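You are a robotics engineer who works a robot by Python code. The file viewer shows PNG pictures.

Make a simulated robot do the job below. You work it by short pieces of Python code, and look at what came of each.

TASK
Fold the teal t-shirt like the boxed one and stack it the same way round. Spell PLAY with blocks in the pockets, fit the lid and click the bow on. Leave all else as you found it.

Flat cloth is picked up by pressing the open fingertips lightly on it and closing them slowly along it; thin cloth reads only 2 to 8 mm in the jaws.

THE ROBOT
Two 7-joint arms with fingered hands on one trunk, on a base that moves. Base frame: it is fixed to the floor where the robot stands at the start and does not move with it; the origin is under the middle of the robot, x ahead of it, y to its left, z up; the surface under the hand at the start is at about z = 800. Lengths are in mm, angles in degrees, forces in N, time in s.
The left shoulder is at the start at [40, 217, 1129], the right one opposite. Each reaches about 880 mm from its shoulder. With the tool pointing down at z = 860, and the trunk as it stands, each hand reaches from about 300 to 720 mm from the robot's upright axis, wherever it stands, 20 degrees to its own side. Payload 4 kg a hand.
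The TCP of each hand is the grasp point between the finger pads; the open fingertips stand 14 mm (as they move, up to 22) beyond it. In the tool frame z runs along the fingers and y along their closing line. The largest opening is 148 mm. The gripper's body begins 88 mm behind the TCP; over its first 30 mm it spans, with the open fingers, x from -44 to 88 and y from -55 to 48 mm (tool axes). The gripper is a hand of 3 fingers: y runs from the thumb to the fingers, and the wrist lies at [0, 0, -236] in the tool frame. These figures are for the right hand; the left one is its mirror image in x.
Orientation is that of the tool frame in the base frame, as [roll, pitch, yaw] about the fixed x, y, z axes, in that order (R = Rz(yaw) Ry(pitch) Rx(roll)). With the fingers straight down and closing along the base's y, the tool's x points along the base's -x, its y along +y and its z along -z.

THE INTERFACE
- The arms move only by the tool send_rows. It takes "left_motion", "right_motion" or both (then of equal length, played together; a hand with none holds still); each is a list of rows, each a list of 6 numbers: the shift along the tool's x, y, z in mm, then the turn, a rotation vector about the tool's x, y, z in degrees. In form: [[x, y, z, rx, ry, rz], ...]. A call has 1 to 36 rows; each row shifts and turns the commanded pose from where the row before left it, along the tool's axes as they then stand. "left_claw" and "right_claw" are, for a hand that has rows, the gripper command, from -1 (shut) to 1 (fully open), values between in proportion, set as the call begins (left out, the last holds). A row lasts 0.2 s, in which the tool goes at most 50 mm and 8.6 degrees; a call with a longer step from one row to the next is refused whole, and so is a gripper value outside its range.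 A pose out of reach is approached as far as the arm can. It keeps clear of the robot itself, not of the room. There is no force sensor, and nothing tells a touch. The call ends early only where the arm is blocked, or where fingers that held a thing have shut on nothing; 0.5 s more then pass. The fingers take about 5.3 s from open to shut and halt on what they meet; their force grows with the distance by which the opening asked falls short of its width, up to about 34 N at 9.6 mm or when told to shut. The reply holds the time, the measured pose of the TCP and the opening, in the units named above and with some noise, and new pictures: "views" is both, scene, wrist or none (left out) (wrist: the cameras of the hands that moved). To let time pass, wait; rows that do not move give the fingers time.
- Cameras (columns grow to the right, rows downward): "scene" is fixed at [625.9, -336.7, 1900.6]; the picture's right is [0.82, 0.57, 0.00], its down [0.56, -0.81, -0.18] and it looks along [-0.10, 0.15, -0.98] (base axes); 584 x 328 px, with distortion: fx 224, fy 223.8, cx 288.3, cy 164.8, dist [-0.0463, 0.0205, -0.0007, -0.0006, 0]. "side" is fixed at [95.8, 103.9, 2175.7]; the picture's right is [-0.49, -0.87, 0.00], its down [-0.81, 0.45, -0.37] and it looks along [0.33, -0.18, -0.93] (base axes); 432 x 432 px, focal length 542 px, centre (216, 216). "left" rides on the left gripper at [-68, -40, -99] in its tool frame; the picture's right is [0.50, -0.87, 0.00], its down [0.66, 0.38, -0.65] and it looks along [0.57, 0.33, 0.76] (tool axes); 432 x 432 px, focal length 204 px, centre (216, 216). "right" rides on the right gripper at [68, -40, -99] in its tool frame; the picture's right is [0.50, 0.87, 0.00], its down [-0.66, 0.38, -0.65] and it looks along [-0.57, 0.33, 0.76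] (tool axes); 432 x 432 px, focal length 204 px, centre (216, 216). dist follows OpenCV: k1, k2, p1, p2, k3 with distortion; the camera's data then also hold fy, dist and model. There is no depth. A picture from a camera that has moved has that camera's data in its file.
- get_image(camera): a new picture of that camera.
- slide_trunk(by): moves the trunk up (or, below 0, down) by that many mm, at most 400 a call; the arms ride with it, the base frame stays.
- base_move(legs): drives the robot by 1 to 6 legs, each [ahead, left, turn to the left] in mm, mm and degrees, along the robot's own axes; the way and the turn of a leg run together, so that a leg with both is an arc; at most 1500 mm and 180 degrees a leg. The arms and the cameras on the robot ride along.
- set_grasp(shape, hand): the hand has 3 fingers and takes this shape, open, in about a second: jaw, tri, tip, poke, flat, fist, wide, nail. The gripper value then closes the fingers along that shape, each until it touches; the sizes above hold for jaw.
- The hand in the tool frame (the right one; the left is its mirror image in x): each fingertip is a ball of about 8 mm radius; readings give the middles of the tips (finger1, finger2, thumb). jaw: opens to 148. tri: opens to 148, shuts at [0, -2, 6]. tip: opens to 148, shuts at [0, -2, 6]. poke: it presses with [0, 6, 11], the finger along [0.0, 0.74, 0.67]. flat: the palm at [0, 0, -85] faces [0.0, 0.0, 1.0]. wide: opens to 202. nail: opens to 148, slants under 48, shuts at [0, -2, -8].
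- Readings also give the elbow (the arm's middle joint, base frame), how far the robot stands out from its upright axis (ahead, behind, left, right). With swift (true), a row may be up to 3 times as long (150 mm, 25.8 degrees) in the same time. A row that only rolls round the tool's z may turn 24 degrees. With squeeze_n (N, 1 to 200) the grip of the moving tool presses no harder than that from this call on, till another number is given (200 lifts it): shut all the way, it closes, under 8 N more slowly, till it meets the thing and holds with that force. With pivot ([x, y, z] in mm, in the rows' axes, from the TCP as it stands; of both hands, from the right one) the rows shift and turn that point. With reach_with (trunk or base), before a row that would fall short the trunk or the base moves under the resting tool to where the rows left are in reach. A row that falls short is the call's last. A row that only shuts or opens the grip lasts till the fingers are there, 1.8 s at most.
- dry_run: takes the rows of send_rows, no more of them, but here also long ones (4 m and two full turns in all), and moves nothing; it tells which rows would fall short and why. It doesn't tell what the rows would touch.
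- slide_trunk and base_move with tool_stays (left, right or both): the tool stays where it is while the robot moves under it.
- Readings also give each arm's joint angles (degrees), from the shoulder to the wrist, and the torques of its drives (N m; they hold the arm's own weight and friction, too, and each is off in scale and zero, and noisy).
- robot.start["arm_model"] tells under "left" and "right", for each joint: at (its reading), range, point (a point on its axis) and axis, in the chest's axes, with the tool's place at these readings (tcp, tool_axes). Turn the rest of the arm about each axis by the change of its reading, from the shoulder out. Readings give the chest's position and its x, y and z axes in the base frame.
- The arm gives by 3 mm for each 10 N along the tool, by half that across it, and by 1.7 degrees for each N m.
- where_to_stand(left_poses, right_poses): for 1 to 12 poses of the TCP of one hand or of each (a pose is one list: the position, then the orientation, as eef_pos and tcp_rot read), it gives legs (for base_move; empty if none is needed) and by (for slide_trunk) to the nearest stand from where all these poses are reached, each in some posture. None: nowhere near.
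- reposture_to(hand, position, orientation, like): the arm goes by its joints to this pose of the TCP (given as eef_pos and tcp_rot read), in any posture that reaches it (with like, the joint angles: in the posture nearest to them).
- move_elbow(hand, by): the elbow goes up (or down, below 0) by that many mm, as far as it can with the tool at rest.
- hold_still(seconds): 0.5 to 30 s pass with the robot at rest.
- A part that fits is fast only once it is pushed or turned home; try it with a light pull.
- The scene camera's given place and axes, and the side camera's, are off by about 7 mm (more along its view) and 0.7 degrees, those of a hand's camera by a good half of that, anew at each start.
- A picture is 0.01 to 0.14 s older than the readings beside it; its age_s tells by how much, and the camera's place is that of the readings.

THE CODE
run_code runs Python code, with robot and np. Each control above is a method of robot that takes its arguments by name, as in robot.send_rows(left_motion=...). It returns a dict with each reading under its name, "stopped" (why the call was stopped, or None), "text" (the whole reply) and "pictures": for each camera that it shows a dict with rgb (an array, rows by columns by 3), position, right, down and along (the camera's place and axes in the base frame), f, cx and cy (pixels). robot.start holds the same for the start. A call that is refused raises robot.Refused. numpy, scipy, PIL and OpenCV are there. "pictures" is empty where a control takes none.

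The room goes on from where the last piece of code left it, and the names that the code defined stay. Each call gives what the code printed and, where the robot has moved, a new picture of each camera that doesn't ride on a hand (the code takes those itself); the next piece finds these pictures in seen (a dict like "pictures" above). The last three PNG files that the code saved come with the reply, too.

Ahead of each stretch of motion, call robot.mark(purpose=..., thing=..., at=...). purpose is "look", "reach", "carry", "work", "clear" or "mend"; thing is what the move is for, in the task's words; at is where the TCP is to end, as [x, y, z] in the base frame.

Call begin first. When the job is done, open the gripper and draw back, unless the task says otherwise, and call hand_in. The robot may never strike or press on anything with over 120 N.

Request:
begin()

```text
The code runs in /workdir/runs/start0.
t: 0.0
left_eef_pos: [450.2, 48.9, 1044.5]
left_tcp_rot: [180.0, 0.0, -179.8]
left_grip_width: 147.8
left_shape: jaw
left_fingertips: [[-70.2, 41.2, 6.5], [70.9, 40.7, 6.5], [0.1, -81.5, 6.3]]
left_joint angles: [107.7, 20.6, -85.6, 100.1, -112.9, 120.1, -49.5]
left_joint torques: [15.89, -0.07, 4.07, -1.78, 0.16, -0.25, -0.25]
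left_elbow: [375.0, 317.0, 1238.0]
right_eef_pos: [365.1, -266.1, 944.7]
right_tcp_rot: [179.9, -0.1, -180.0]
right_grip_width: 147.8
right_shape: jaw
right_fingertips: [[71.0, 40.8, 5.8], [-70.8, 41.8, 5.9], [-0.2, -82.3, 5.7]]
right_joint angles: [82.7, 58.6, -68.5, 131.5, -130.3, 130.8, 115.5]
right_joint torques: [11.42, 0.8, 5.57, 0.16, 0.15, 0.02, 0.09]
right_elbow: [254.0, -514.0, 1112.0]
trunk travel left (down, up): [-299.0, 207.0]
robot x, y, heading: [-0.6, -0.6, -0.1]
stands out: [540.0, 280.0, 380.0, 580.0]
chest position: [4.8, -1.2, 1127.9]
chest axes: [[1.0, 0.0, -0.0043], [0.0, 1.0, 0.0011], [0.0043, -0.0011, 1.0]]
at 0 s; pictures: scene, side
```

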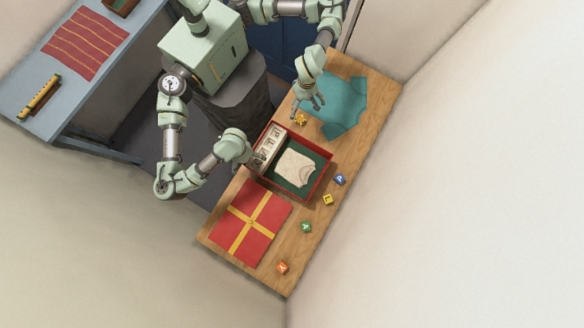

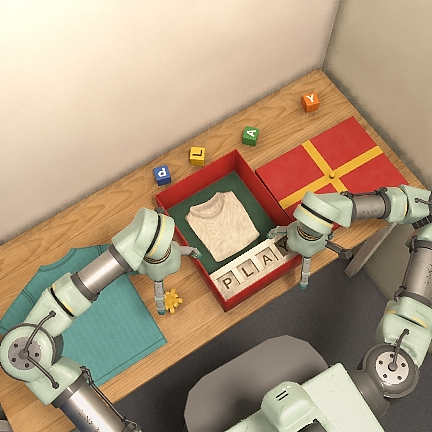

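```python
import numpy as np, cv2, json
from PIL import Image
print(robot.start.keys())
for k,v in robot.start['pictures'].items():
    print(k,{a:(b if a!='rgb' else b.shape) for a,b in v.items()})
print(robot.start['arm_model'])
P0={}
for c in ['scene','side','left','right']:
    r=robot.get_image(camera=c)
    P0[c]=r['pictures'][c]
    print(c,{a:(b if a!='rgb' else b.shape) for a,b in P0[c].items()})
def save(img,name,s=2,crop=None):
    if crop is not None:
        x0,y0,x1,y1=crop; img=img[y0:y1,x0:x1]
    im=cv2.resize(np.asarray(img),None,fx=s,fy=s,interpolation=cv2.INTER_CUBIC)
    Image.fromarray(im).save(name)
save(P0['side']['rgb'],'side.png',3)
save(P0['scene']['rgb'],'scene.png',5,(180,30,420,310))
save(np.hstack([P0['left']['rgb'],P0['right']['rgb']]),'hands.png',2)
print(r['text'])
```

```text
dict_keys(['stopped', 'text', 't', 'left_eef_pos', 'left_tcp_rot', 'left_grip_width', 'left_shape', 'left_fingertips', 'left_joint angles', 'left_joint torques', 'left_elbow', 'right_eef_pos', 'right_tcp_rot', 'right_grip_width', 'right_shape', 'right_fingertips', 'right_joint angles', 'right_joint torques', 'right_elbow', 'trunk travel left (down, up)', 'robot x, y, heading', 'stands out', 'chest position', 'chest axes', 'pictures', 'arm_model'])
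scene {'position': array([ 625.9, -336.7, 1900.6]), 'right': array([0.8237, 0.5671, 0.    ]), 'down': array([ 0.558 , -0.8104, -0.1786]), 'along': array([-0.1013,  0.1471, -0.9839]), 'f': 224.0, 'cx': 288.3, 'cy': 164.8, 'fy': 223.8, 'dist': array([-0.0463,  0.0205, -0.0007, -0.0006,  0.    ]), 'model': 'radial', 'age_s': 0.049, 'rgb': (328, 584, 3)}
right {'position': array([ 296.7, -306. , 1043.3]), 'right': array([-0.5005,  0.8658,  0.003 ]), 'down': array([0.6575, 0.3778, 0.6519]), 'along': array([ 0.5632,  0.3283, -0.7583]), 'f': 203.5, 'cx': 216.0, 'cy': 216.0, 'age_s': 0.036, 'rgb': (432, 432, 3)}
left {'position': array([ 518.3,    9.6, 1144.4]), 'right': array([-4.968e-01, -8.679e-01,  2.000e-04]), 'down': array([-0.6559,  0.3756,  0.6547]), 'along': array([-0.5683,  0.3251, -0.7559]), 'f': 203.5, 'cx': 216.0, 'cy': 216.0, 'age_s': 0.054, 'rgb': (432, 432, 3)}
side {'position': array([  95.8,  103.9, 2175.7]), 'right': array([-0.4865, -0.8737,  0.    ]), 'down': array([-0.81  ,  0.451 , -0.3748]), 'along': array([ 0.3275, -0.1823, -0.9271]), 'f': 541.9, 'cx': 216.0, 'cy': 216.0, 'age_s': 0.052, 'rgb': (432, 432, 3)}
{'left': {'at': [107.73, 20.6, -85.62, 100.06, -112.86, 120.1, -49.51], 'range': [[-66.0, 170.0], [-23.0, 147.0], [-147.0, 147.0], [2.0, 144.0], [-164.0, 164.0], [-164.0, 164.0], [-172.0, 172.0]], 'point': [[35.2, 147.6, 0.8], [35.2, 217.8, 0.7], [132.7, 256.4, 32.3], [369.7, 318.4, 111.6], [411.0, 236.7, 132.5], [439.3, 51.6, 156.8], [439.8, 51.5, 101.8]], 'axis': [[0.0, -1.0, 0.0011], [-0.3086, 0.001, 0.9512], [-0.8904, -0.3522, -0.2885], [0.3333, -0.0726, -0.94], [-0.1498, 0.9803, -0.1288], [0.5557, 0.6613, 0.5038], [-0.0085, 0.0017, 1.0]], 'slides': [False, False, False, False, False, False, False], 'tcp': [441.3, 51.2, -78.8], 'tool_axes': [[-1.0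, -0.0034, -0.0085], [-0.0034, 1.0, -0.0017], [0.0085, -0.0017, -1.0]]}, 'right': {'at': [82.72, 58.55, -68.51, 131.48, -130.27, 130.83, 115.54], 'range': [[-66.0, 170.0], [-23.0, 147.0], [-147.0, 147.0], [2.0, 144.0], [-164.0, 164.0], [-164.0, 164.0], [-172.0, 172.0]], 'point': [[35.2, -145.2, 1.1], [35.2, -215.3, 1.2], [91.9, -308.8, -5.7], [249.3, -512.3, -13.8], [302.5, -439.3, 11.5], [355.6, -263.8, 57.0], [355.9, -263.9, 2.0]], 'axis': [[0.0, -1.0, 0.0011], [-0.1224, -0.0011, -0.9925], [0.5178, -0.8532, -0.0629], [-0.1963, -0.1901, 0.962], [0.281, 0.929, 0.2409], [-0.3703, 0.7809, -0.5032], [0.006, -0.001, -1.0]], 'slides': [False, False, False, False, False, False, False], 'tcp': [357.0, -264.1, -178.7], 'tool_axes': [[-1.0, 0.0, -0.006], [0.0001, 1.0, -0.001], [0.006, -0.001, -1.0]]}}
scene {'position': array([ 625.9, -336.7, 1900.6]), 'right': array([0.8237, 0.5671, 0.    ]), 'down': array([ 0.558 , -0.8104, -0.1786]), 'along': array([-0.1013,  0.1471, -0.9839]), 'f': 224.0, 'cx': 288.3, 'cy': 164.8, 'fy': 223.8, 'dist': array([-0.0463,  0.0205, -0.0007, -0.0006,  0.    ]), 'model': 'radial', 'age_s': 0.049, 'rgb': (328, 584, 3)}
side {'position': array([  95.8,  103.9, 2175.7]), 'right': array([-0.4865, -0.8737,  0.    ]), 'down': array([-0.81  ,  0.451 , -0.3748]), 'along': array([ 0.3275, -0.1823, -0.9271]), 'f': 541.9, 'cx': 216.0, 'cy': 216.0, 'age_s': 0.052, 'rgb': (432, 432, 3)}
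left {'position': array([ 518.3,    9.6, 1144.4]), 'right': array([-4.968e-01, -8.679e-01,  2.000e-04]), 'down': array([-0.6559,  0.3756,  0.6547]), 'along': array([-0.5683,  0.3251, -0.7559]), 'f': 203.5, 'cx': 216.0, 'cy': 216.0, 'age_s': 0.054, 'rgb': (432, 432, 3)}
right {'position': array([ 296.7, -306. , 1043.3]), 'right': array([-0.5005,  0.8658,  0.003 ]), 'down': array([0.6575, 0.3778, 0.6519]), 'along': array([ 0.5632,  0.3283, -0.7583]), 'f': 203.5, 'cx': 216.0, 'cy': 216.0, 'age_s': 0.036, 'rgb': (432, 432, 3)}
taken
at 0 s; pictures: side.png, scene.png, hands.png
```

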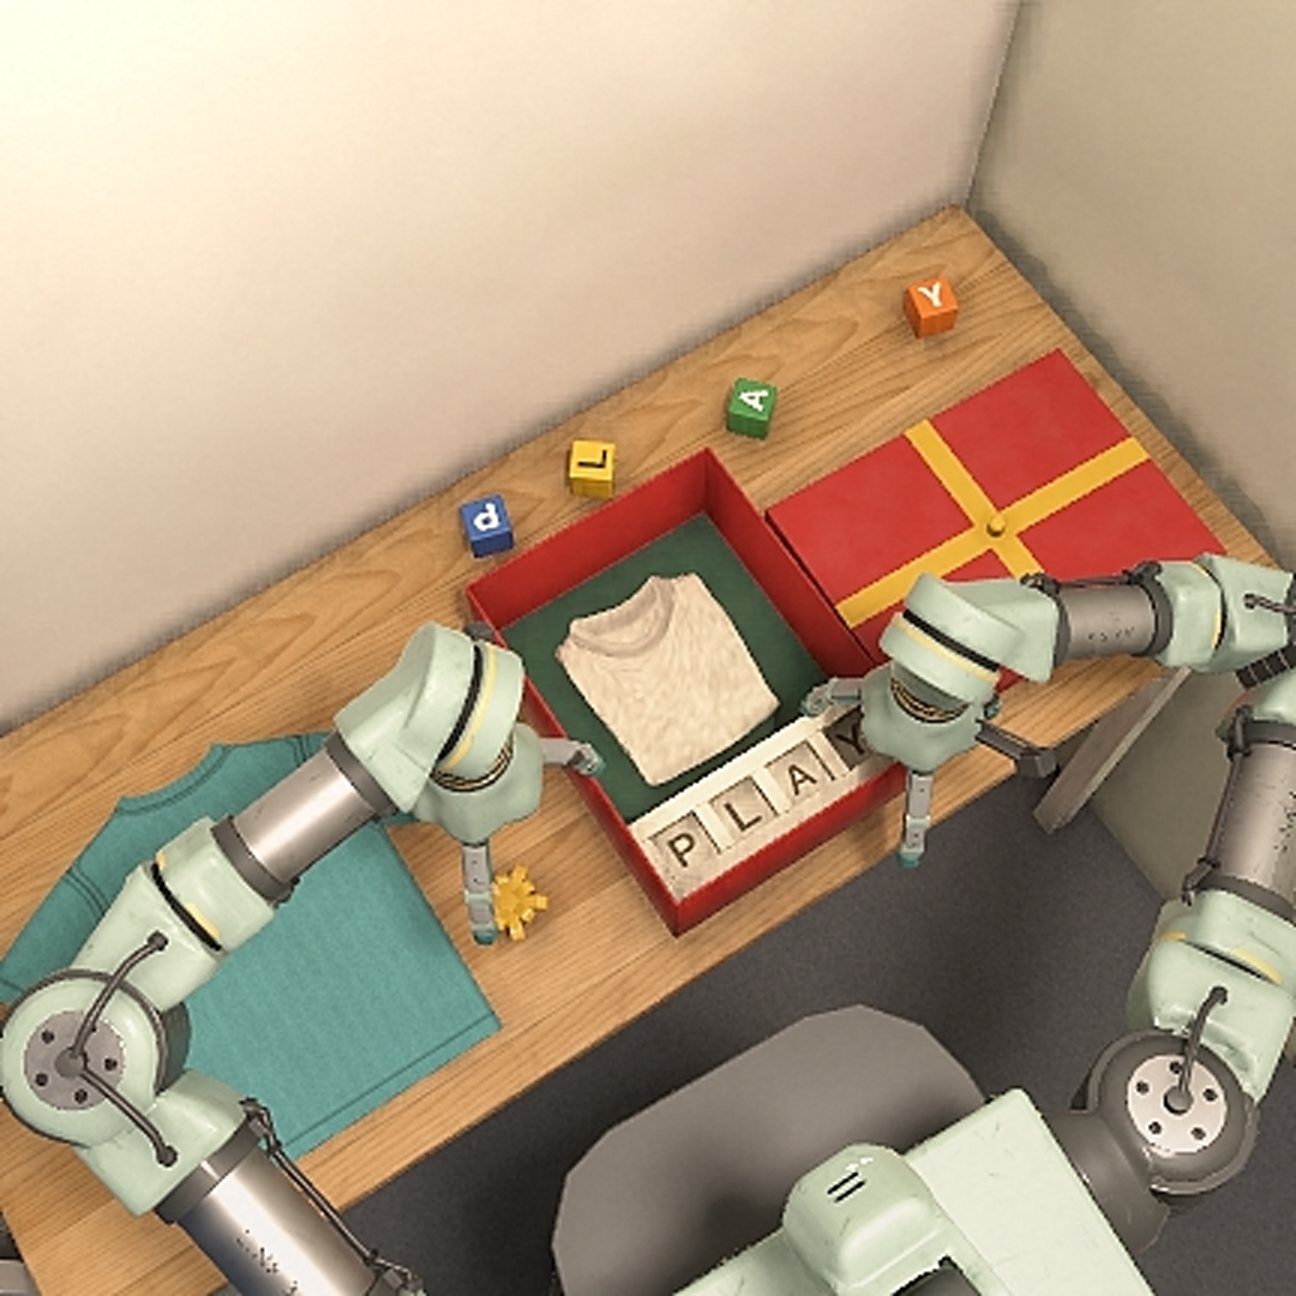

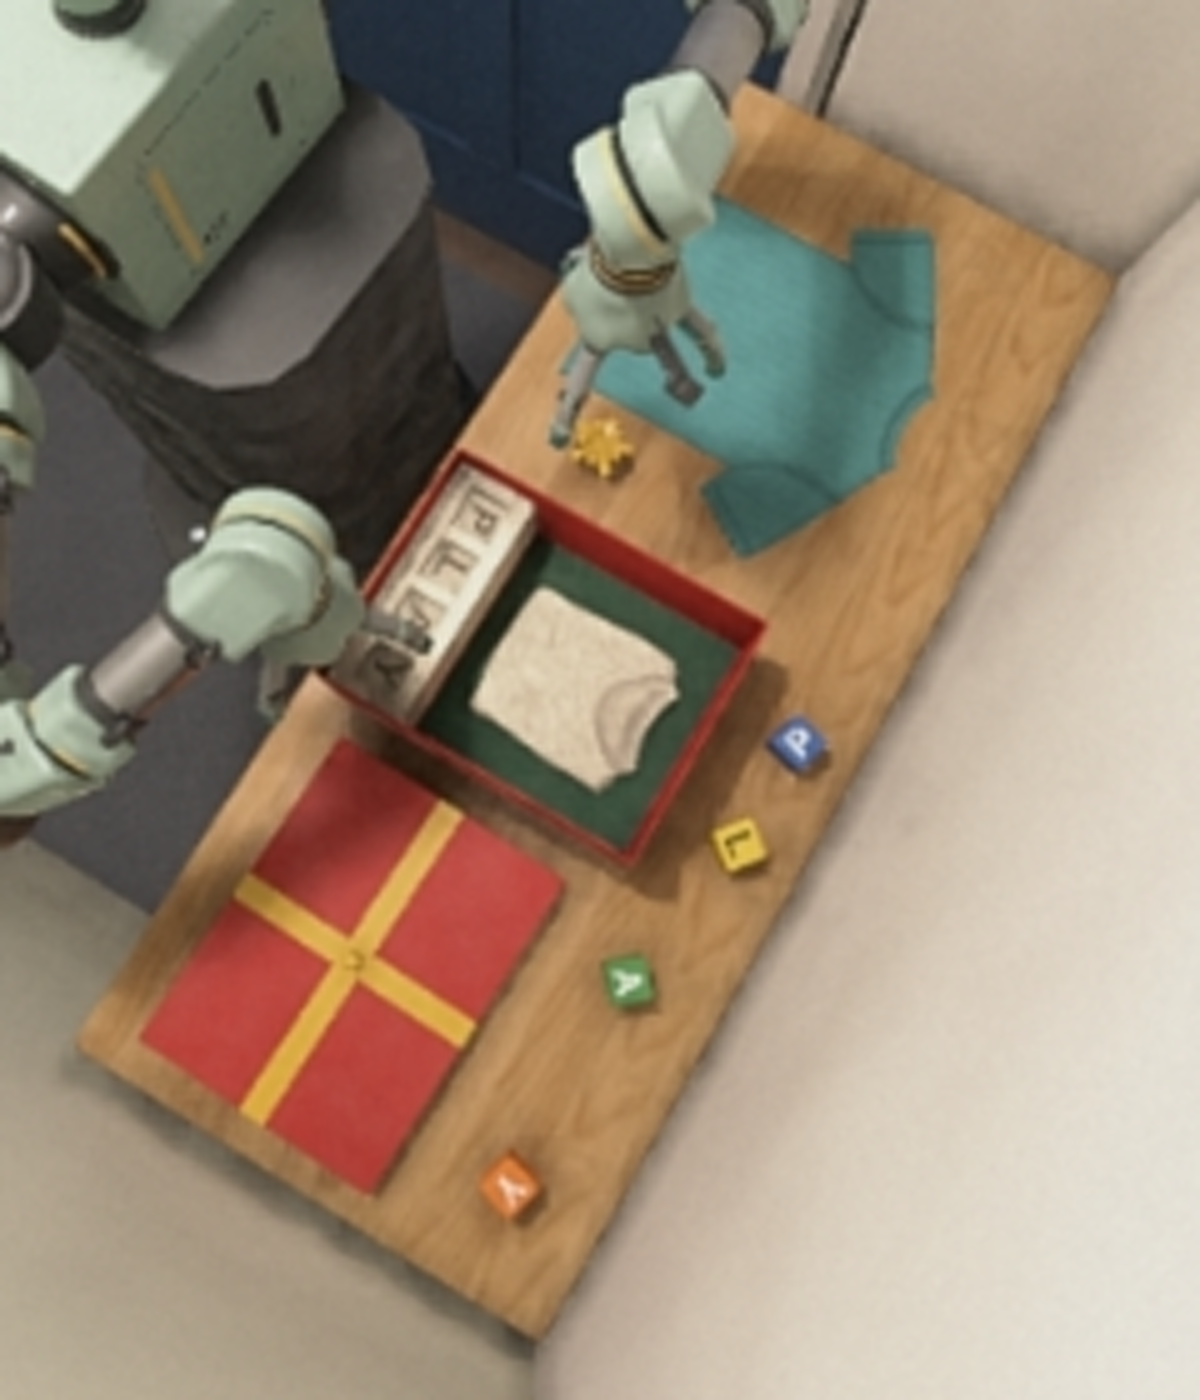

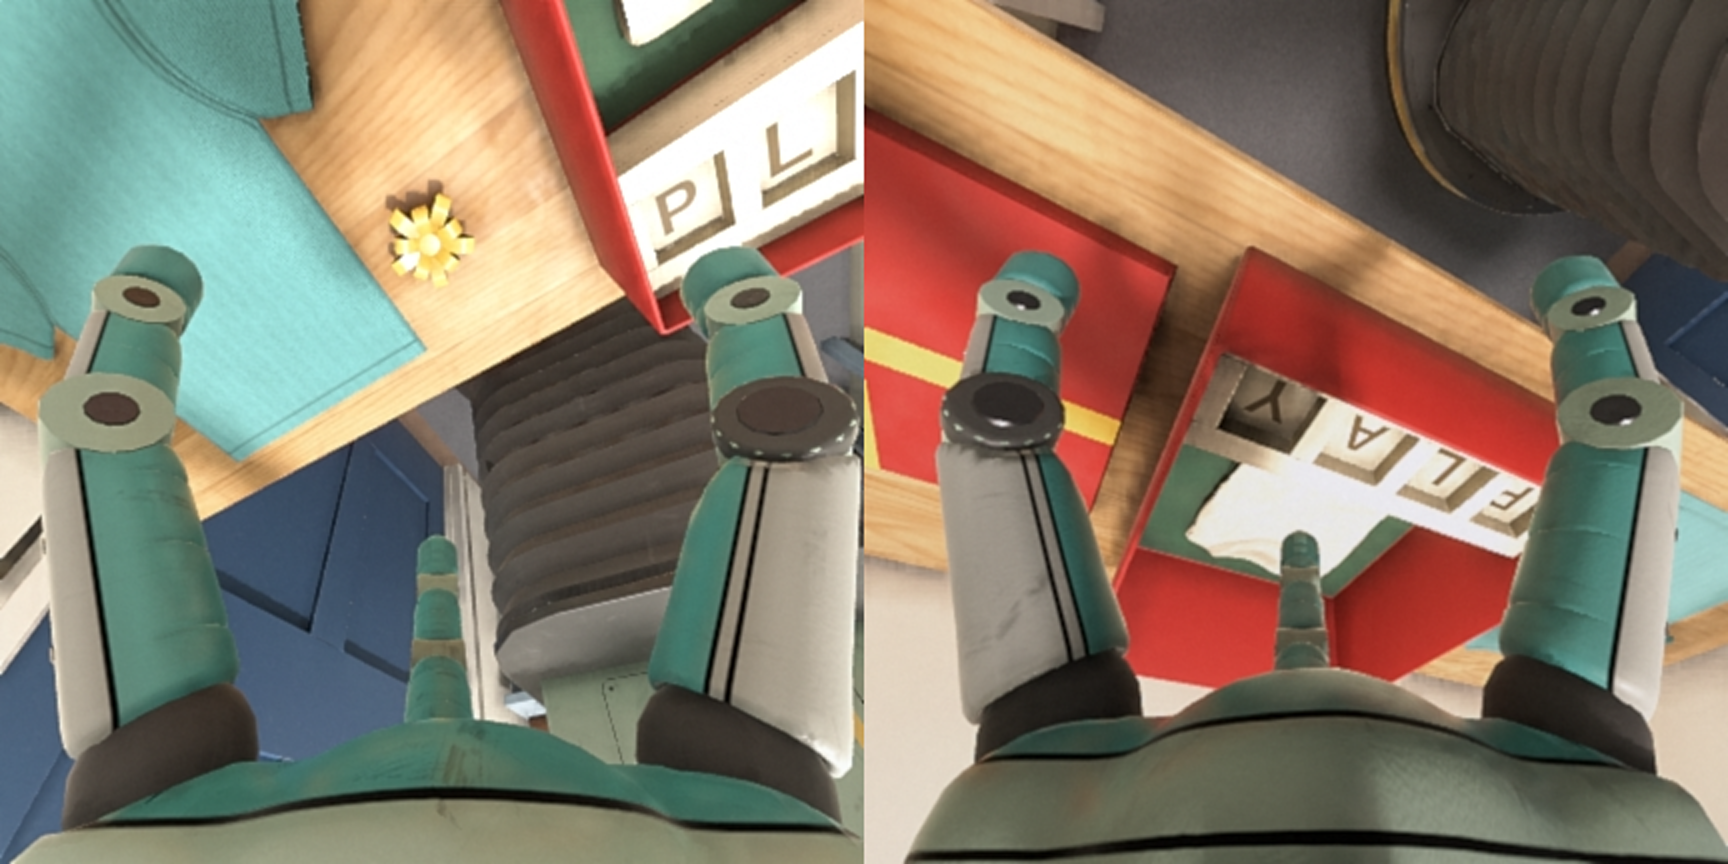

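```python
from scipy.spatial.transform import Rotation as Rot
def proj(cam,P):
    P=np.atleast_2d(np.asarray(P,float))-np.asarray(cam['position'])
    x=P@cam['right']; y=P@cam['down']; z=P@cam['along']
    x=x/z; y=y/z
    if 'dist' in cam:
        k1,k2,p1,p2,k3=cam['dist']; r2=x*x+y*y
        d=1+k1*r2+k2*r2*r2+k3*r2**3
        x,y=x*d+2*p1*x*y+p2*(r2+2*x*x), y*d+p1*(r2+2*y*y)+2*p2*x*y
    return np.stack([cam['f']*x+cam['cx'],cam.get('fy',cam['f'])*y+cam['cy']],1)
def ray(cam,uv):
    u,v=uv
    x=(u-cam['cx'])/cam['f']; y=(v-cam['cy'])/cam.get('fy',cam['f'])
    if 'dist' in cam:
        K=np.array([[cam['f'],0,cam['cx']],[0,cam['fy'],cam['cy']],[0,0,1]])
        x,y=cv2.undistortPoints(np.array([[[u,v]]],float),K,np.array(cam['dist']))[0,0]
    d=x*np.asarray(cam['right'])+y*np.asarray(cam['down'])+np.asarray(cam['along'])
    return np.asarray(cam['position'],float),d/np.linalg.norm(d)
def bp(cam,uv,z):
    o,d=ray(cam,uv); return o+d*(z-o[2])/d[2]
def tri(obs):
    A=np.zeros((3,3));b=np.zeros(3);rs=[]
    for cam,uv in obs:
        o,d=ray(cam,uv);M=np.eye(3)-np.outer(d,d);A+=M;b+=M@o;rs.append((o,M))
    p=np.linalg.solve(A,b)
    return p,[round(float(np.linalg.norm(M@(p-o))),1) for o,M in rs]
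def ortho(cam,z,xr,yr,s=1.0,grid=50,img=None):
    # picture: up = +x, left = +y
    xs=np.arange(xr[1],xr[0],-1/s); ys=np.arange(yr[1],yr[0],-1/s)
    X,Y=np.meshgrid(xs,ys,indexing='ij')
    Pp=np.stack([X.ravel(),Y.ravel(),np.full(X.size,z)],1)
    uv=proj(cam,Pp).astype(np.float32)
    behind=((Pp-np.asarray(cam['position']))@cam['along'])<1
    uv[behind]=-100
    src=cam['rgb'] if img is None else img
    out=cv2.remap(np.ascontiguousarray(src),uv[:,0].reshape(X.shape)-0.5,uv[:,1].reshape(X.shape)-0.5,cv2.INTER_CUBIC)
    out=np.clip(out,0,255).astype(np.uint8).copy()
    if grid:
        ov=out.copy()
        for x in range(int(np.ceil(xr[0]/grid)*grid),int(xr[1])+1,grid):
            r=int(round((xr[1]-x)*s)); cv2.line(ov,(0,r),(out.shape[1],r),(255,255,255),1); cv2.putText(out,str(x),(2,r-2),0,0.4,(0,0,255),1);cv2.putText(ov,str(x),(2,r-2),0,0.4,(0,0,255),1)
        for y in range(int(np.ceil(yr[0]/grid)*grid),int(yr[1])+1,grid):
            c=int(round((yr[1]-y)*s)); cv2.line(ov,(c,0),(c,out.shape[0]),(255,255,255),1); cv2.putText(out,str(y),(c+2,12),0,0.4,(0,0,255),1);cv2.putText(ov,str(y),(c+2,12),0,0.4,(0,0,255),1)
        out=cv2.addWeighted(out,0.7,ov,0.3,0)
    return out
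def avg(c,n=8):
    ps=[robot.get_image(camera=c)['pictures'][c] for i in range(n)]
    p=dict(ps[-1]); p['rgb']=np.mean([q['rgb'].astype(float) for q in ps],0).round().astype(np.uint8)
    for k in ['position','right','down','along']: p[k]=np.mean([q[k] for q in ps],0)
    return p
A0={c:avg(c) for c in ['scene','side','left','right']}
Image.fromarray(ortho(A0['side'],800,(200,900),(-800,700),1.2)).save('o_side.png')
Image.fromarray(ortho(A0['scene'],800,(200,900),(-800,700),1.2)).save('o_scene.png')
Image.fromarray(ortho(A0['left'],800,(200,700),(-300,600),1.5)).save('o_left.png')
```

```text
at 0 s; pictures: o_side.png, o_scene.png, o_left.png
```

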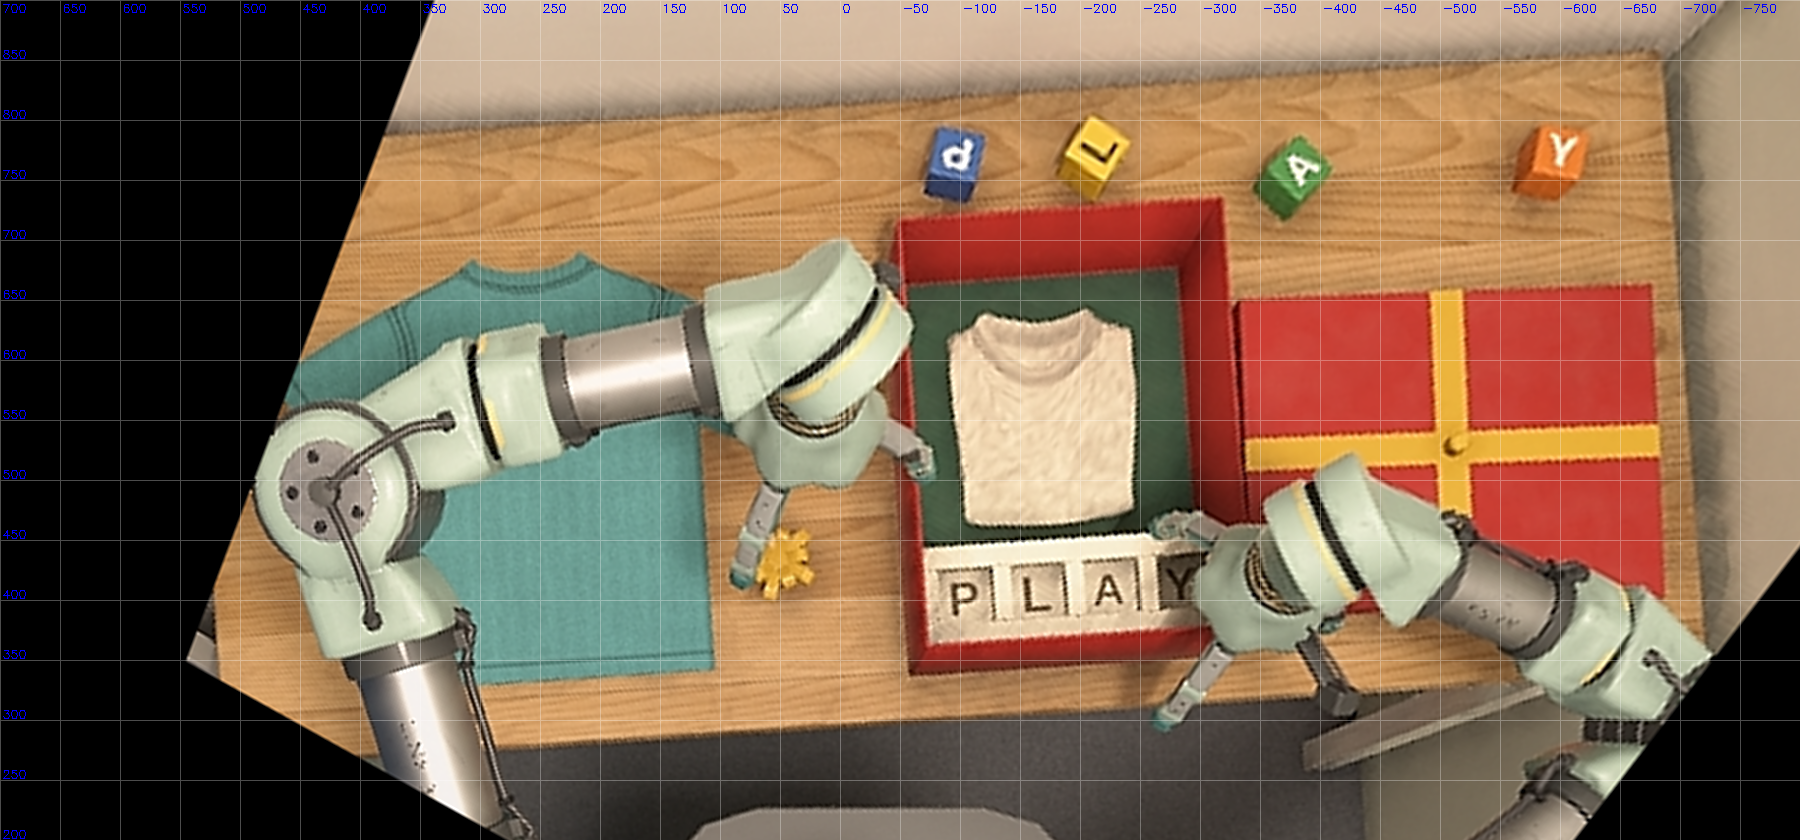

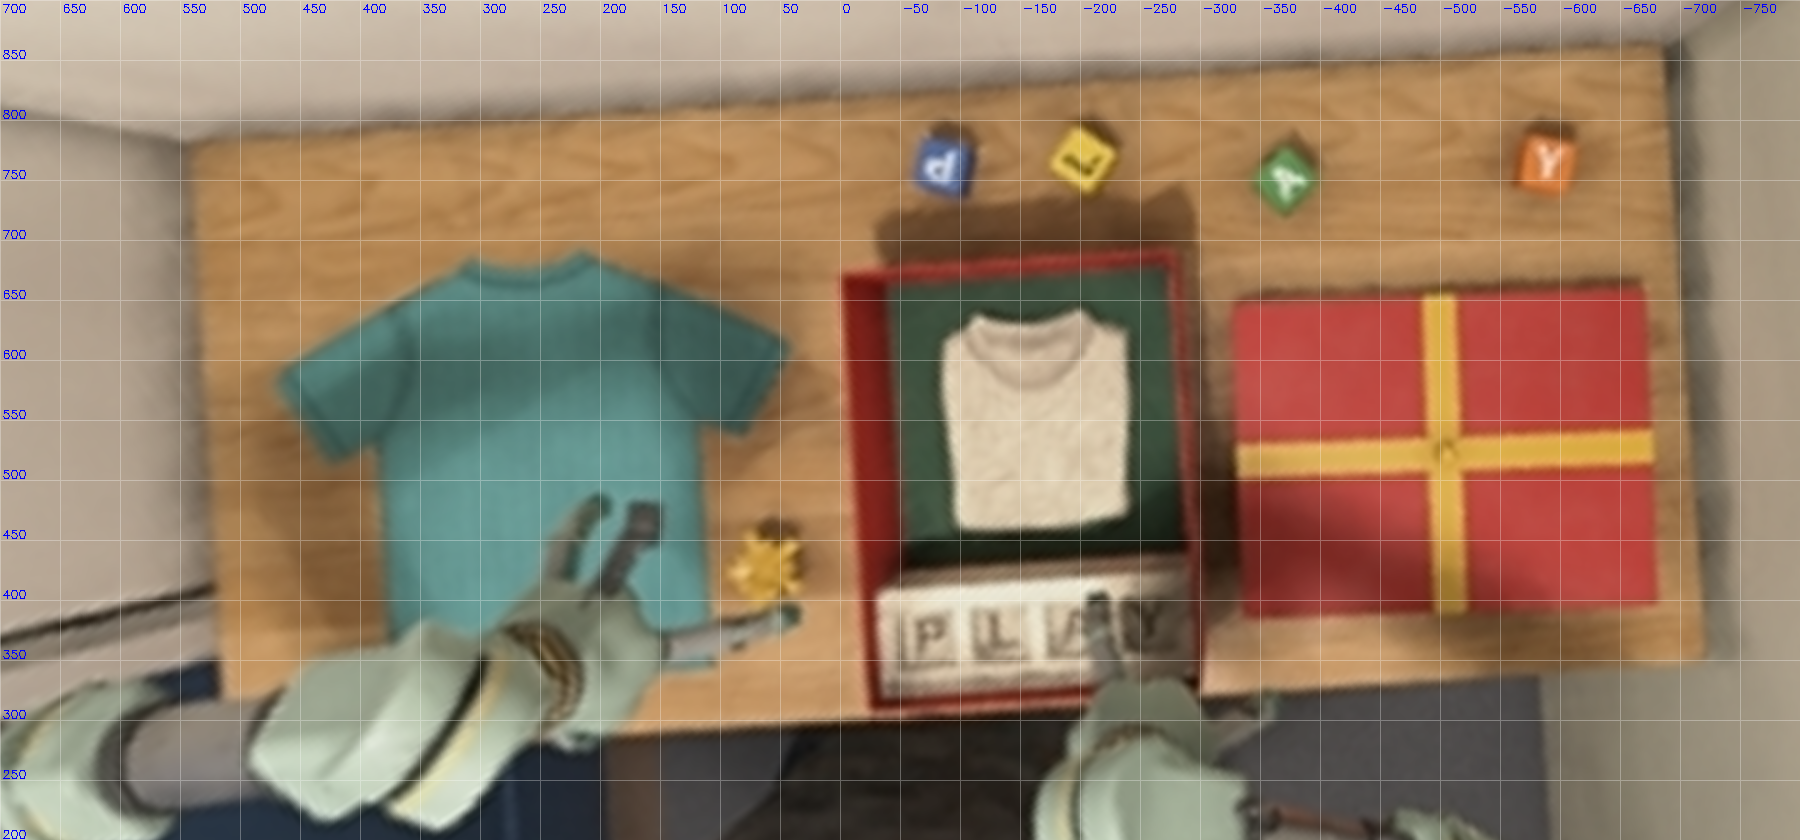

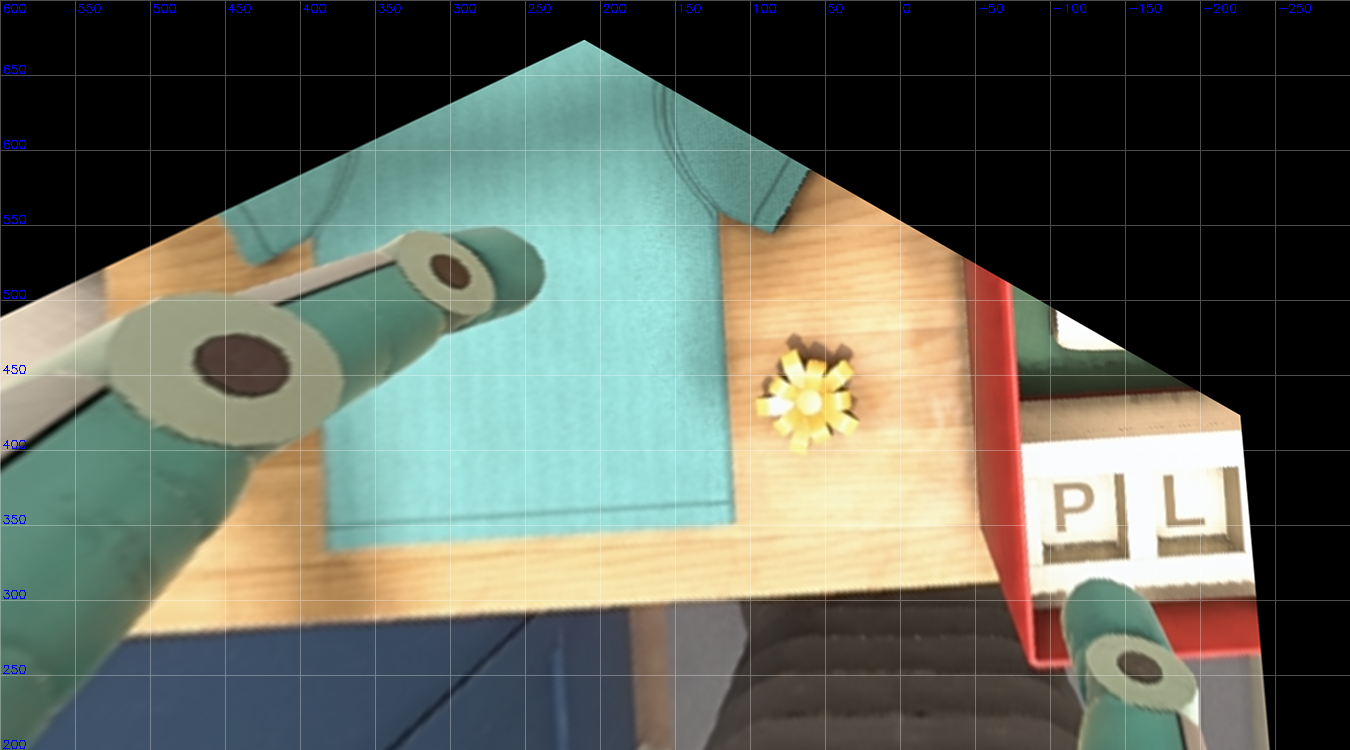

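```python
def crop(cam,box,s=6,tick=10,marks=None):
    x0,y0,x1,y1=box
    im=cv2.resize(np.ascontiguousarray(cam['rgb'][y0:y1,x0:x1]),None,fx=s,fy=s,interpolation=cv2.INTER_CUBIC)
    ov=im.copy()
    for x in range(int(np.ceil(x0/tick)*tick),x1,tick):
        cv2.line(ov,((x-x0)*s,0),((x-x0)*s,im.shape[0]),(255,255,255),1)
    for y in range(int(np.ceil(y0/tick)*tick),y1,tick):
        cv2.line(ov,(0,(y-y0)*s),(im.shape[1],(y-y0)*s),(255,255,255),1)
    im=cv2.addWeighted(im,0.85,ov,0.15,0)
    for x in range(int(np.ceil(x0/tick)*tick),x1,tick*(1 if s*tick>=40 else 2)):
        cv2.putText(im,str(x),((x-x0)*s+1,11),0,0.38,(0,0,255),1)
    for y in range(int(np.ceil(y0/tick)*tick),y1,tick*(1 if s*tick>=30 else 2)):
        cv2.putText(im,str(y),(1,(y-y0)*s-1),0,0.38,(0,0,255),1)
    if marks is not None:
        for p in proj(cam,marks):
            cv2.drawMarker(im,(int((p[0]-x0)*s),int((p[1]-y0)*s)),(255,0,255),cv2.MARKER_CROSS,9,1)
    return im
def put(im,name): Image.fromarray(im).save(name)
put(crop(A0['side'],(140,130,320,330),7),'a.png')
put(crop(A0['left'],(90,0,432,250),5),'b.png')
put(crop(A0['right'],(60,100,400,360),5),'c.png')
```

```text
at 0 s; pictures: a.png, b.png, c.png
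```

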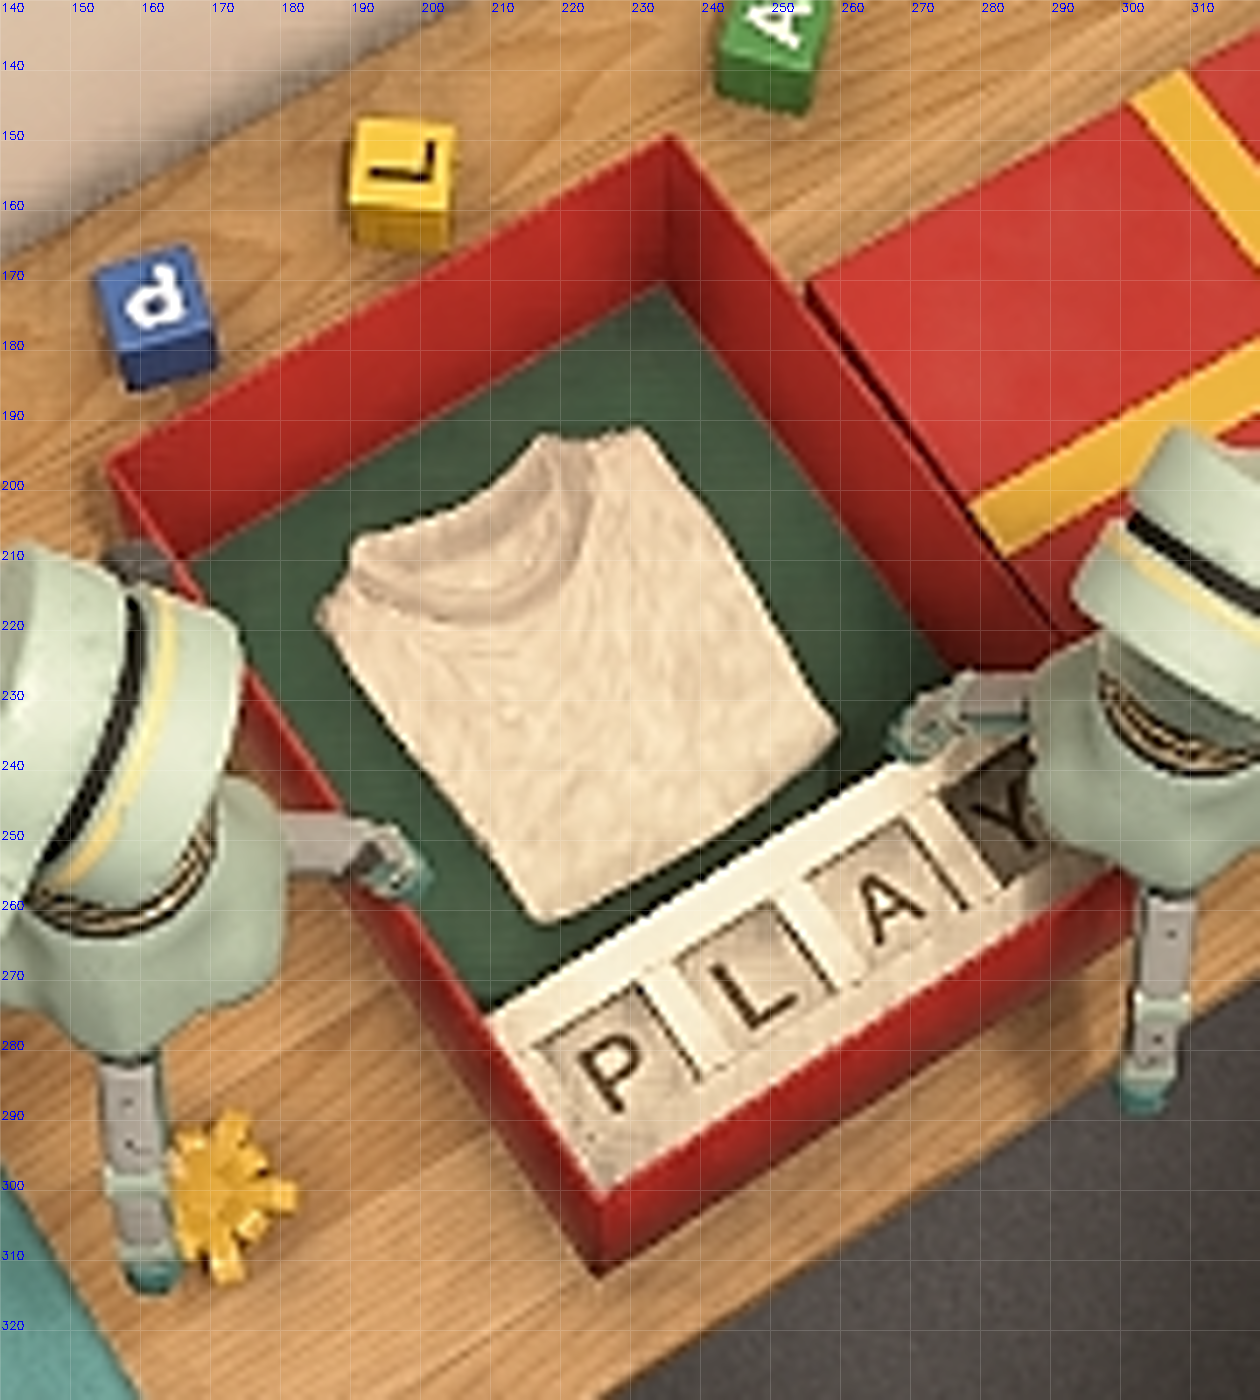

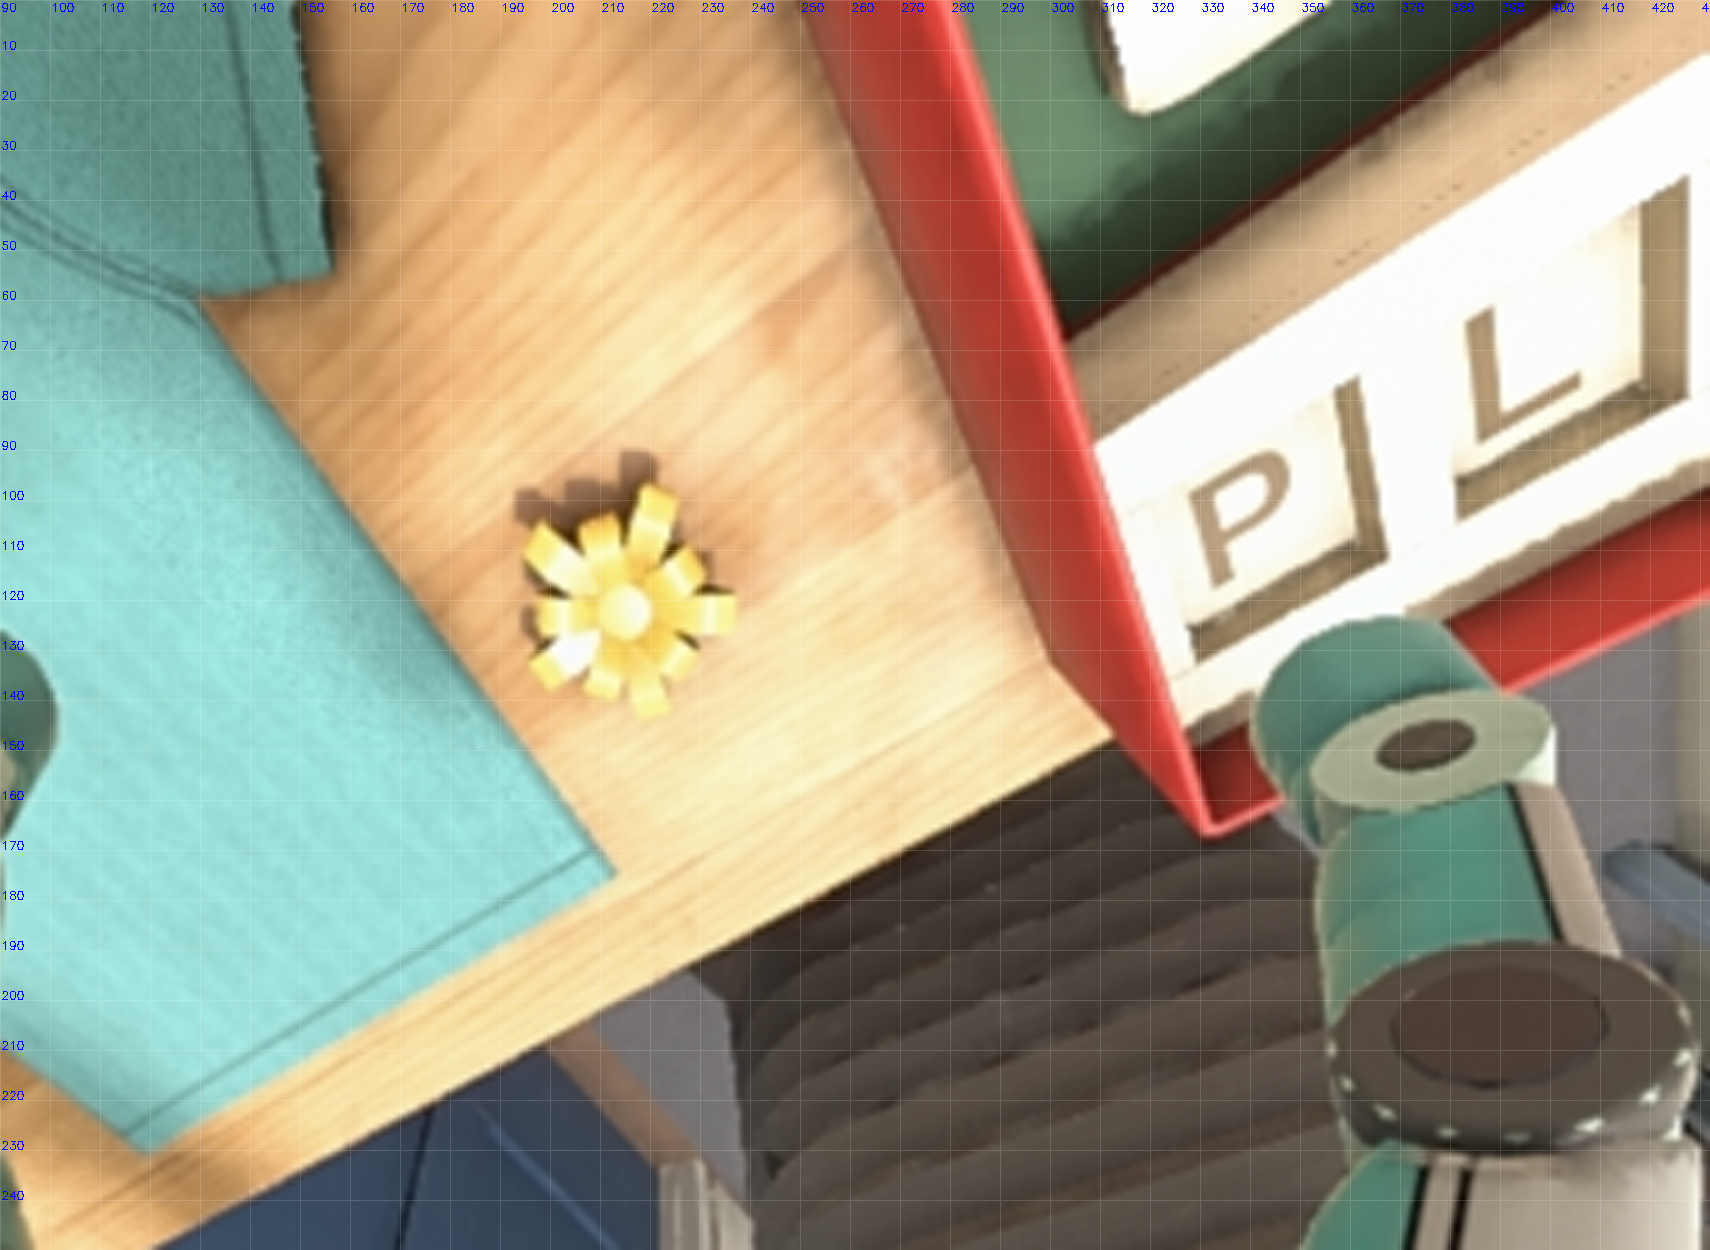

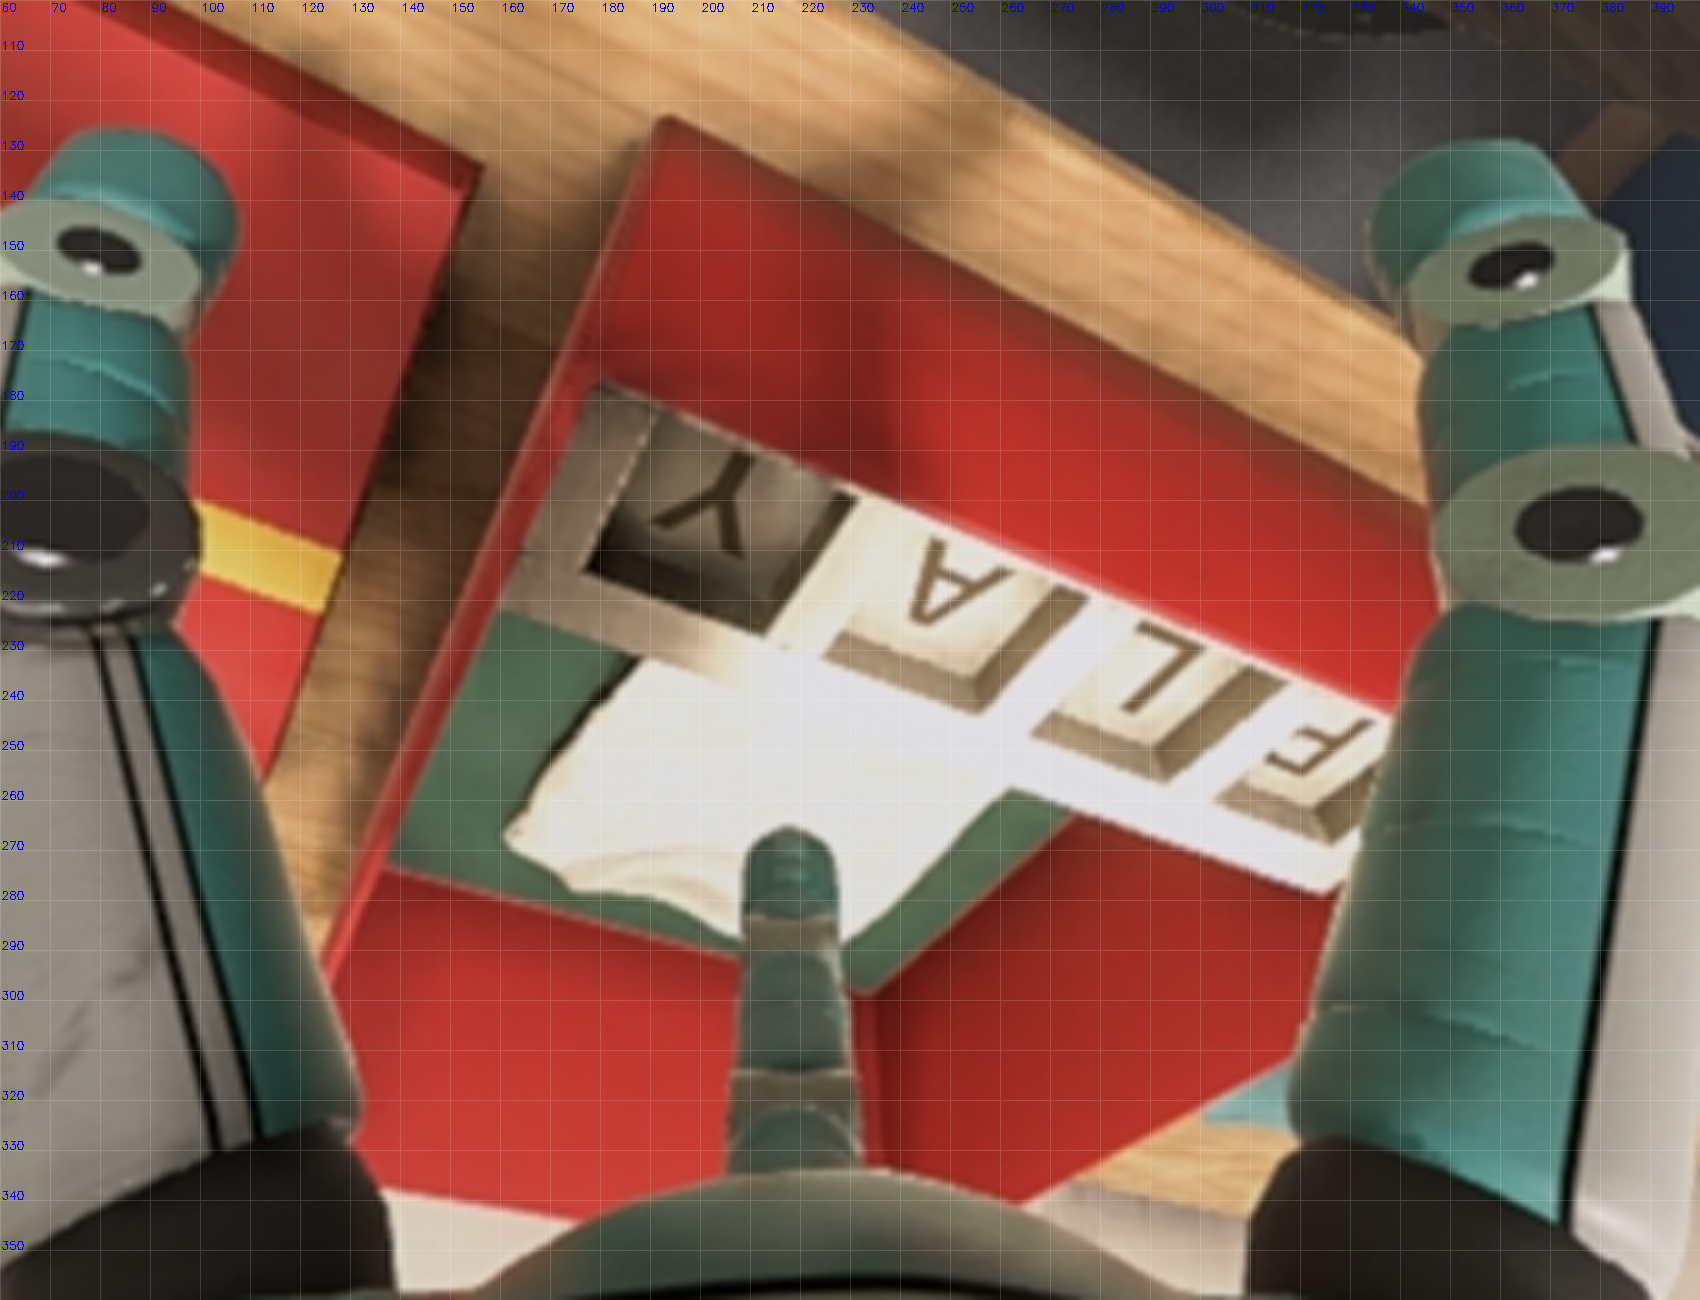

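```python
put(crop(A0['scene'],(240,50,410,210),8),'a.png')
put(crop(A0['scene'],(190,160,350,305),8),'b.png')
put(crop(A0['side'],(230,60,432,260),7),'c.png')
```

```text
at 0 s; pictures: a.png, b.png, c.png
```

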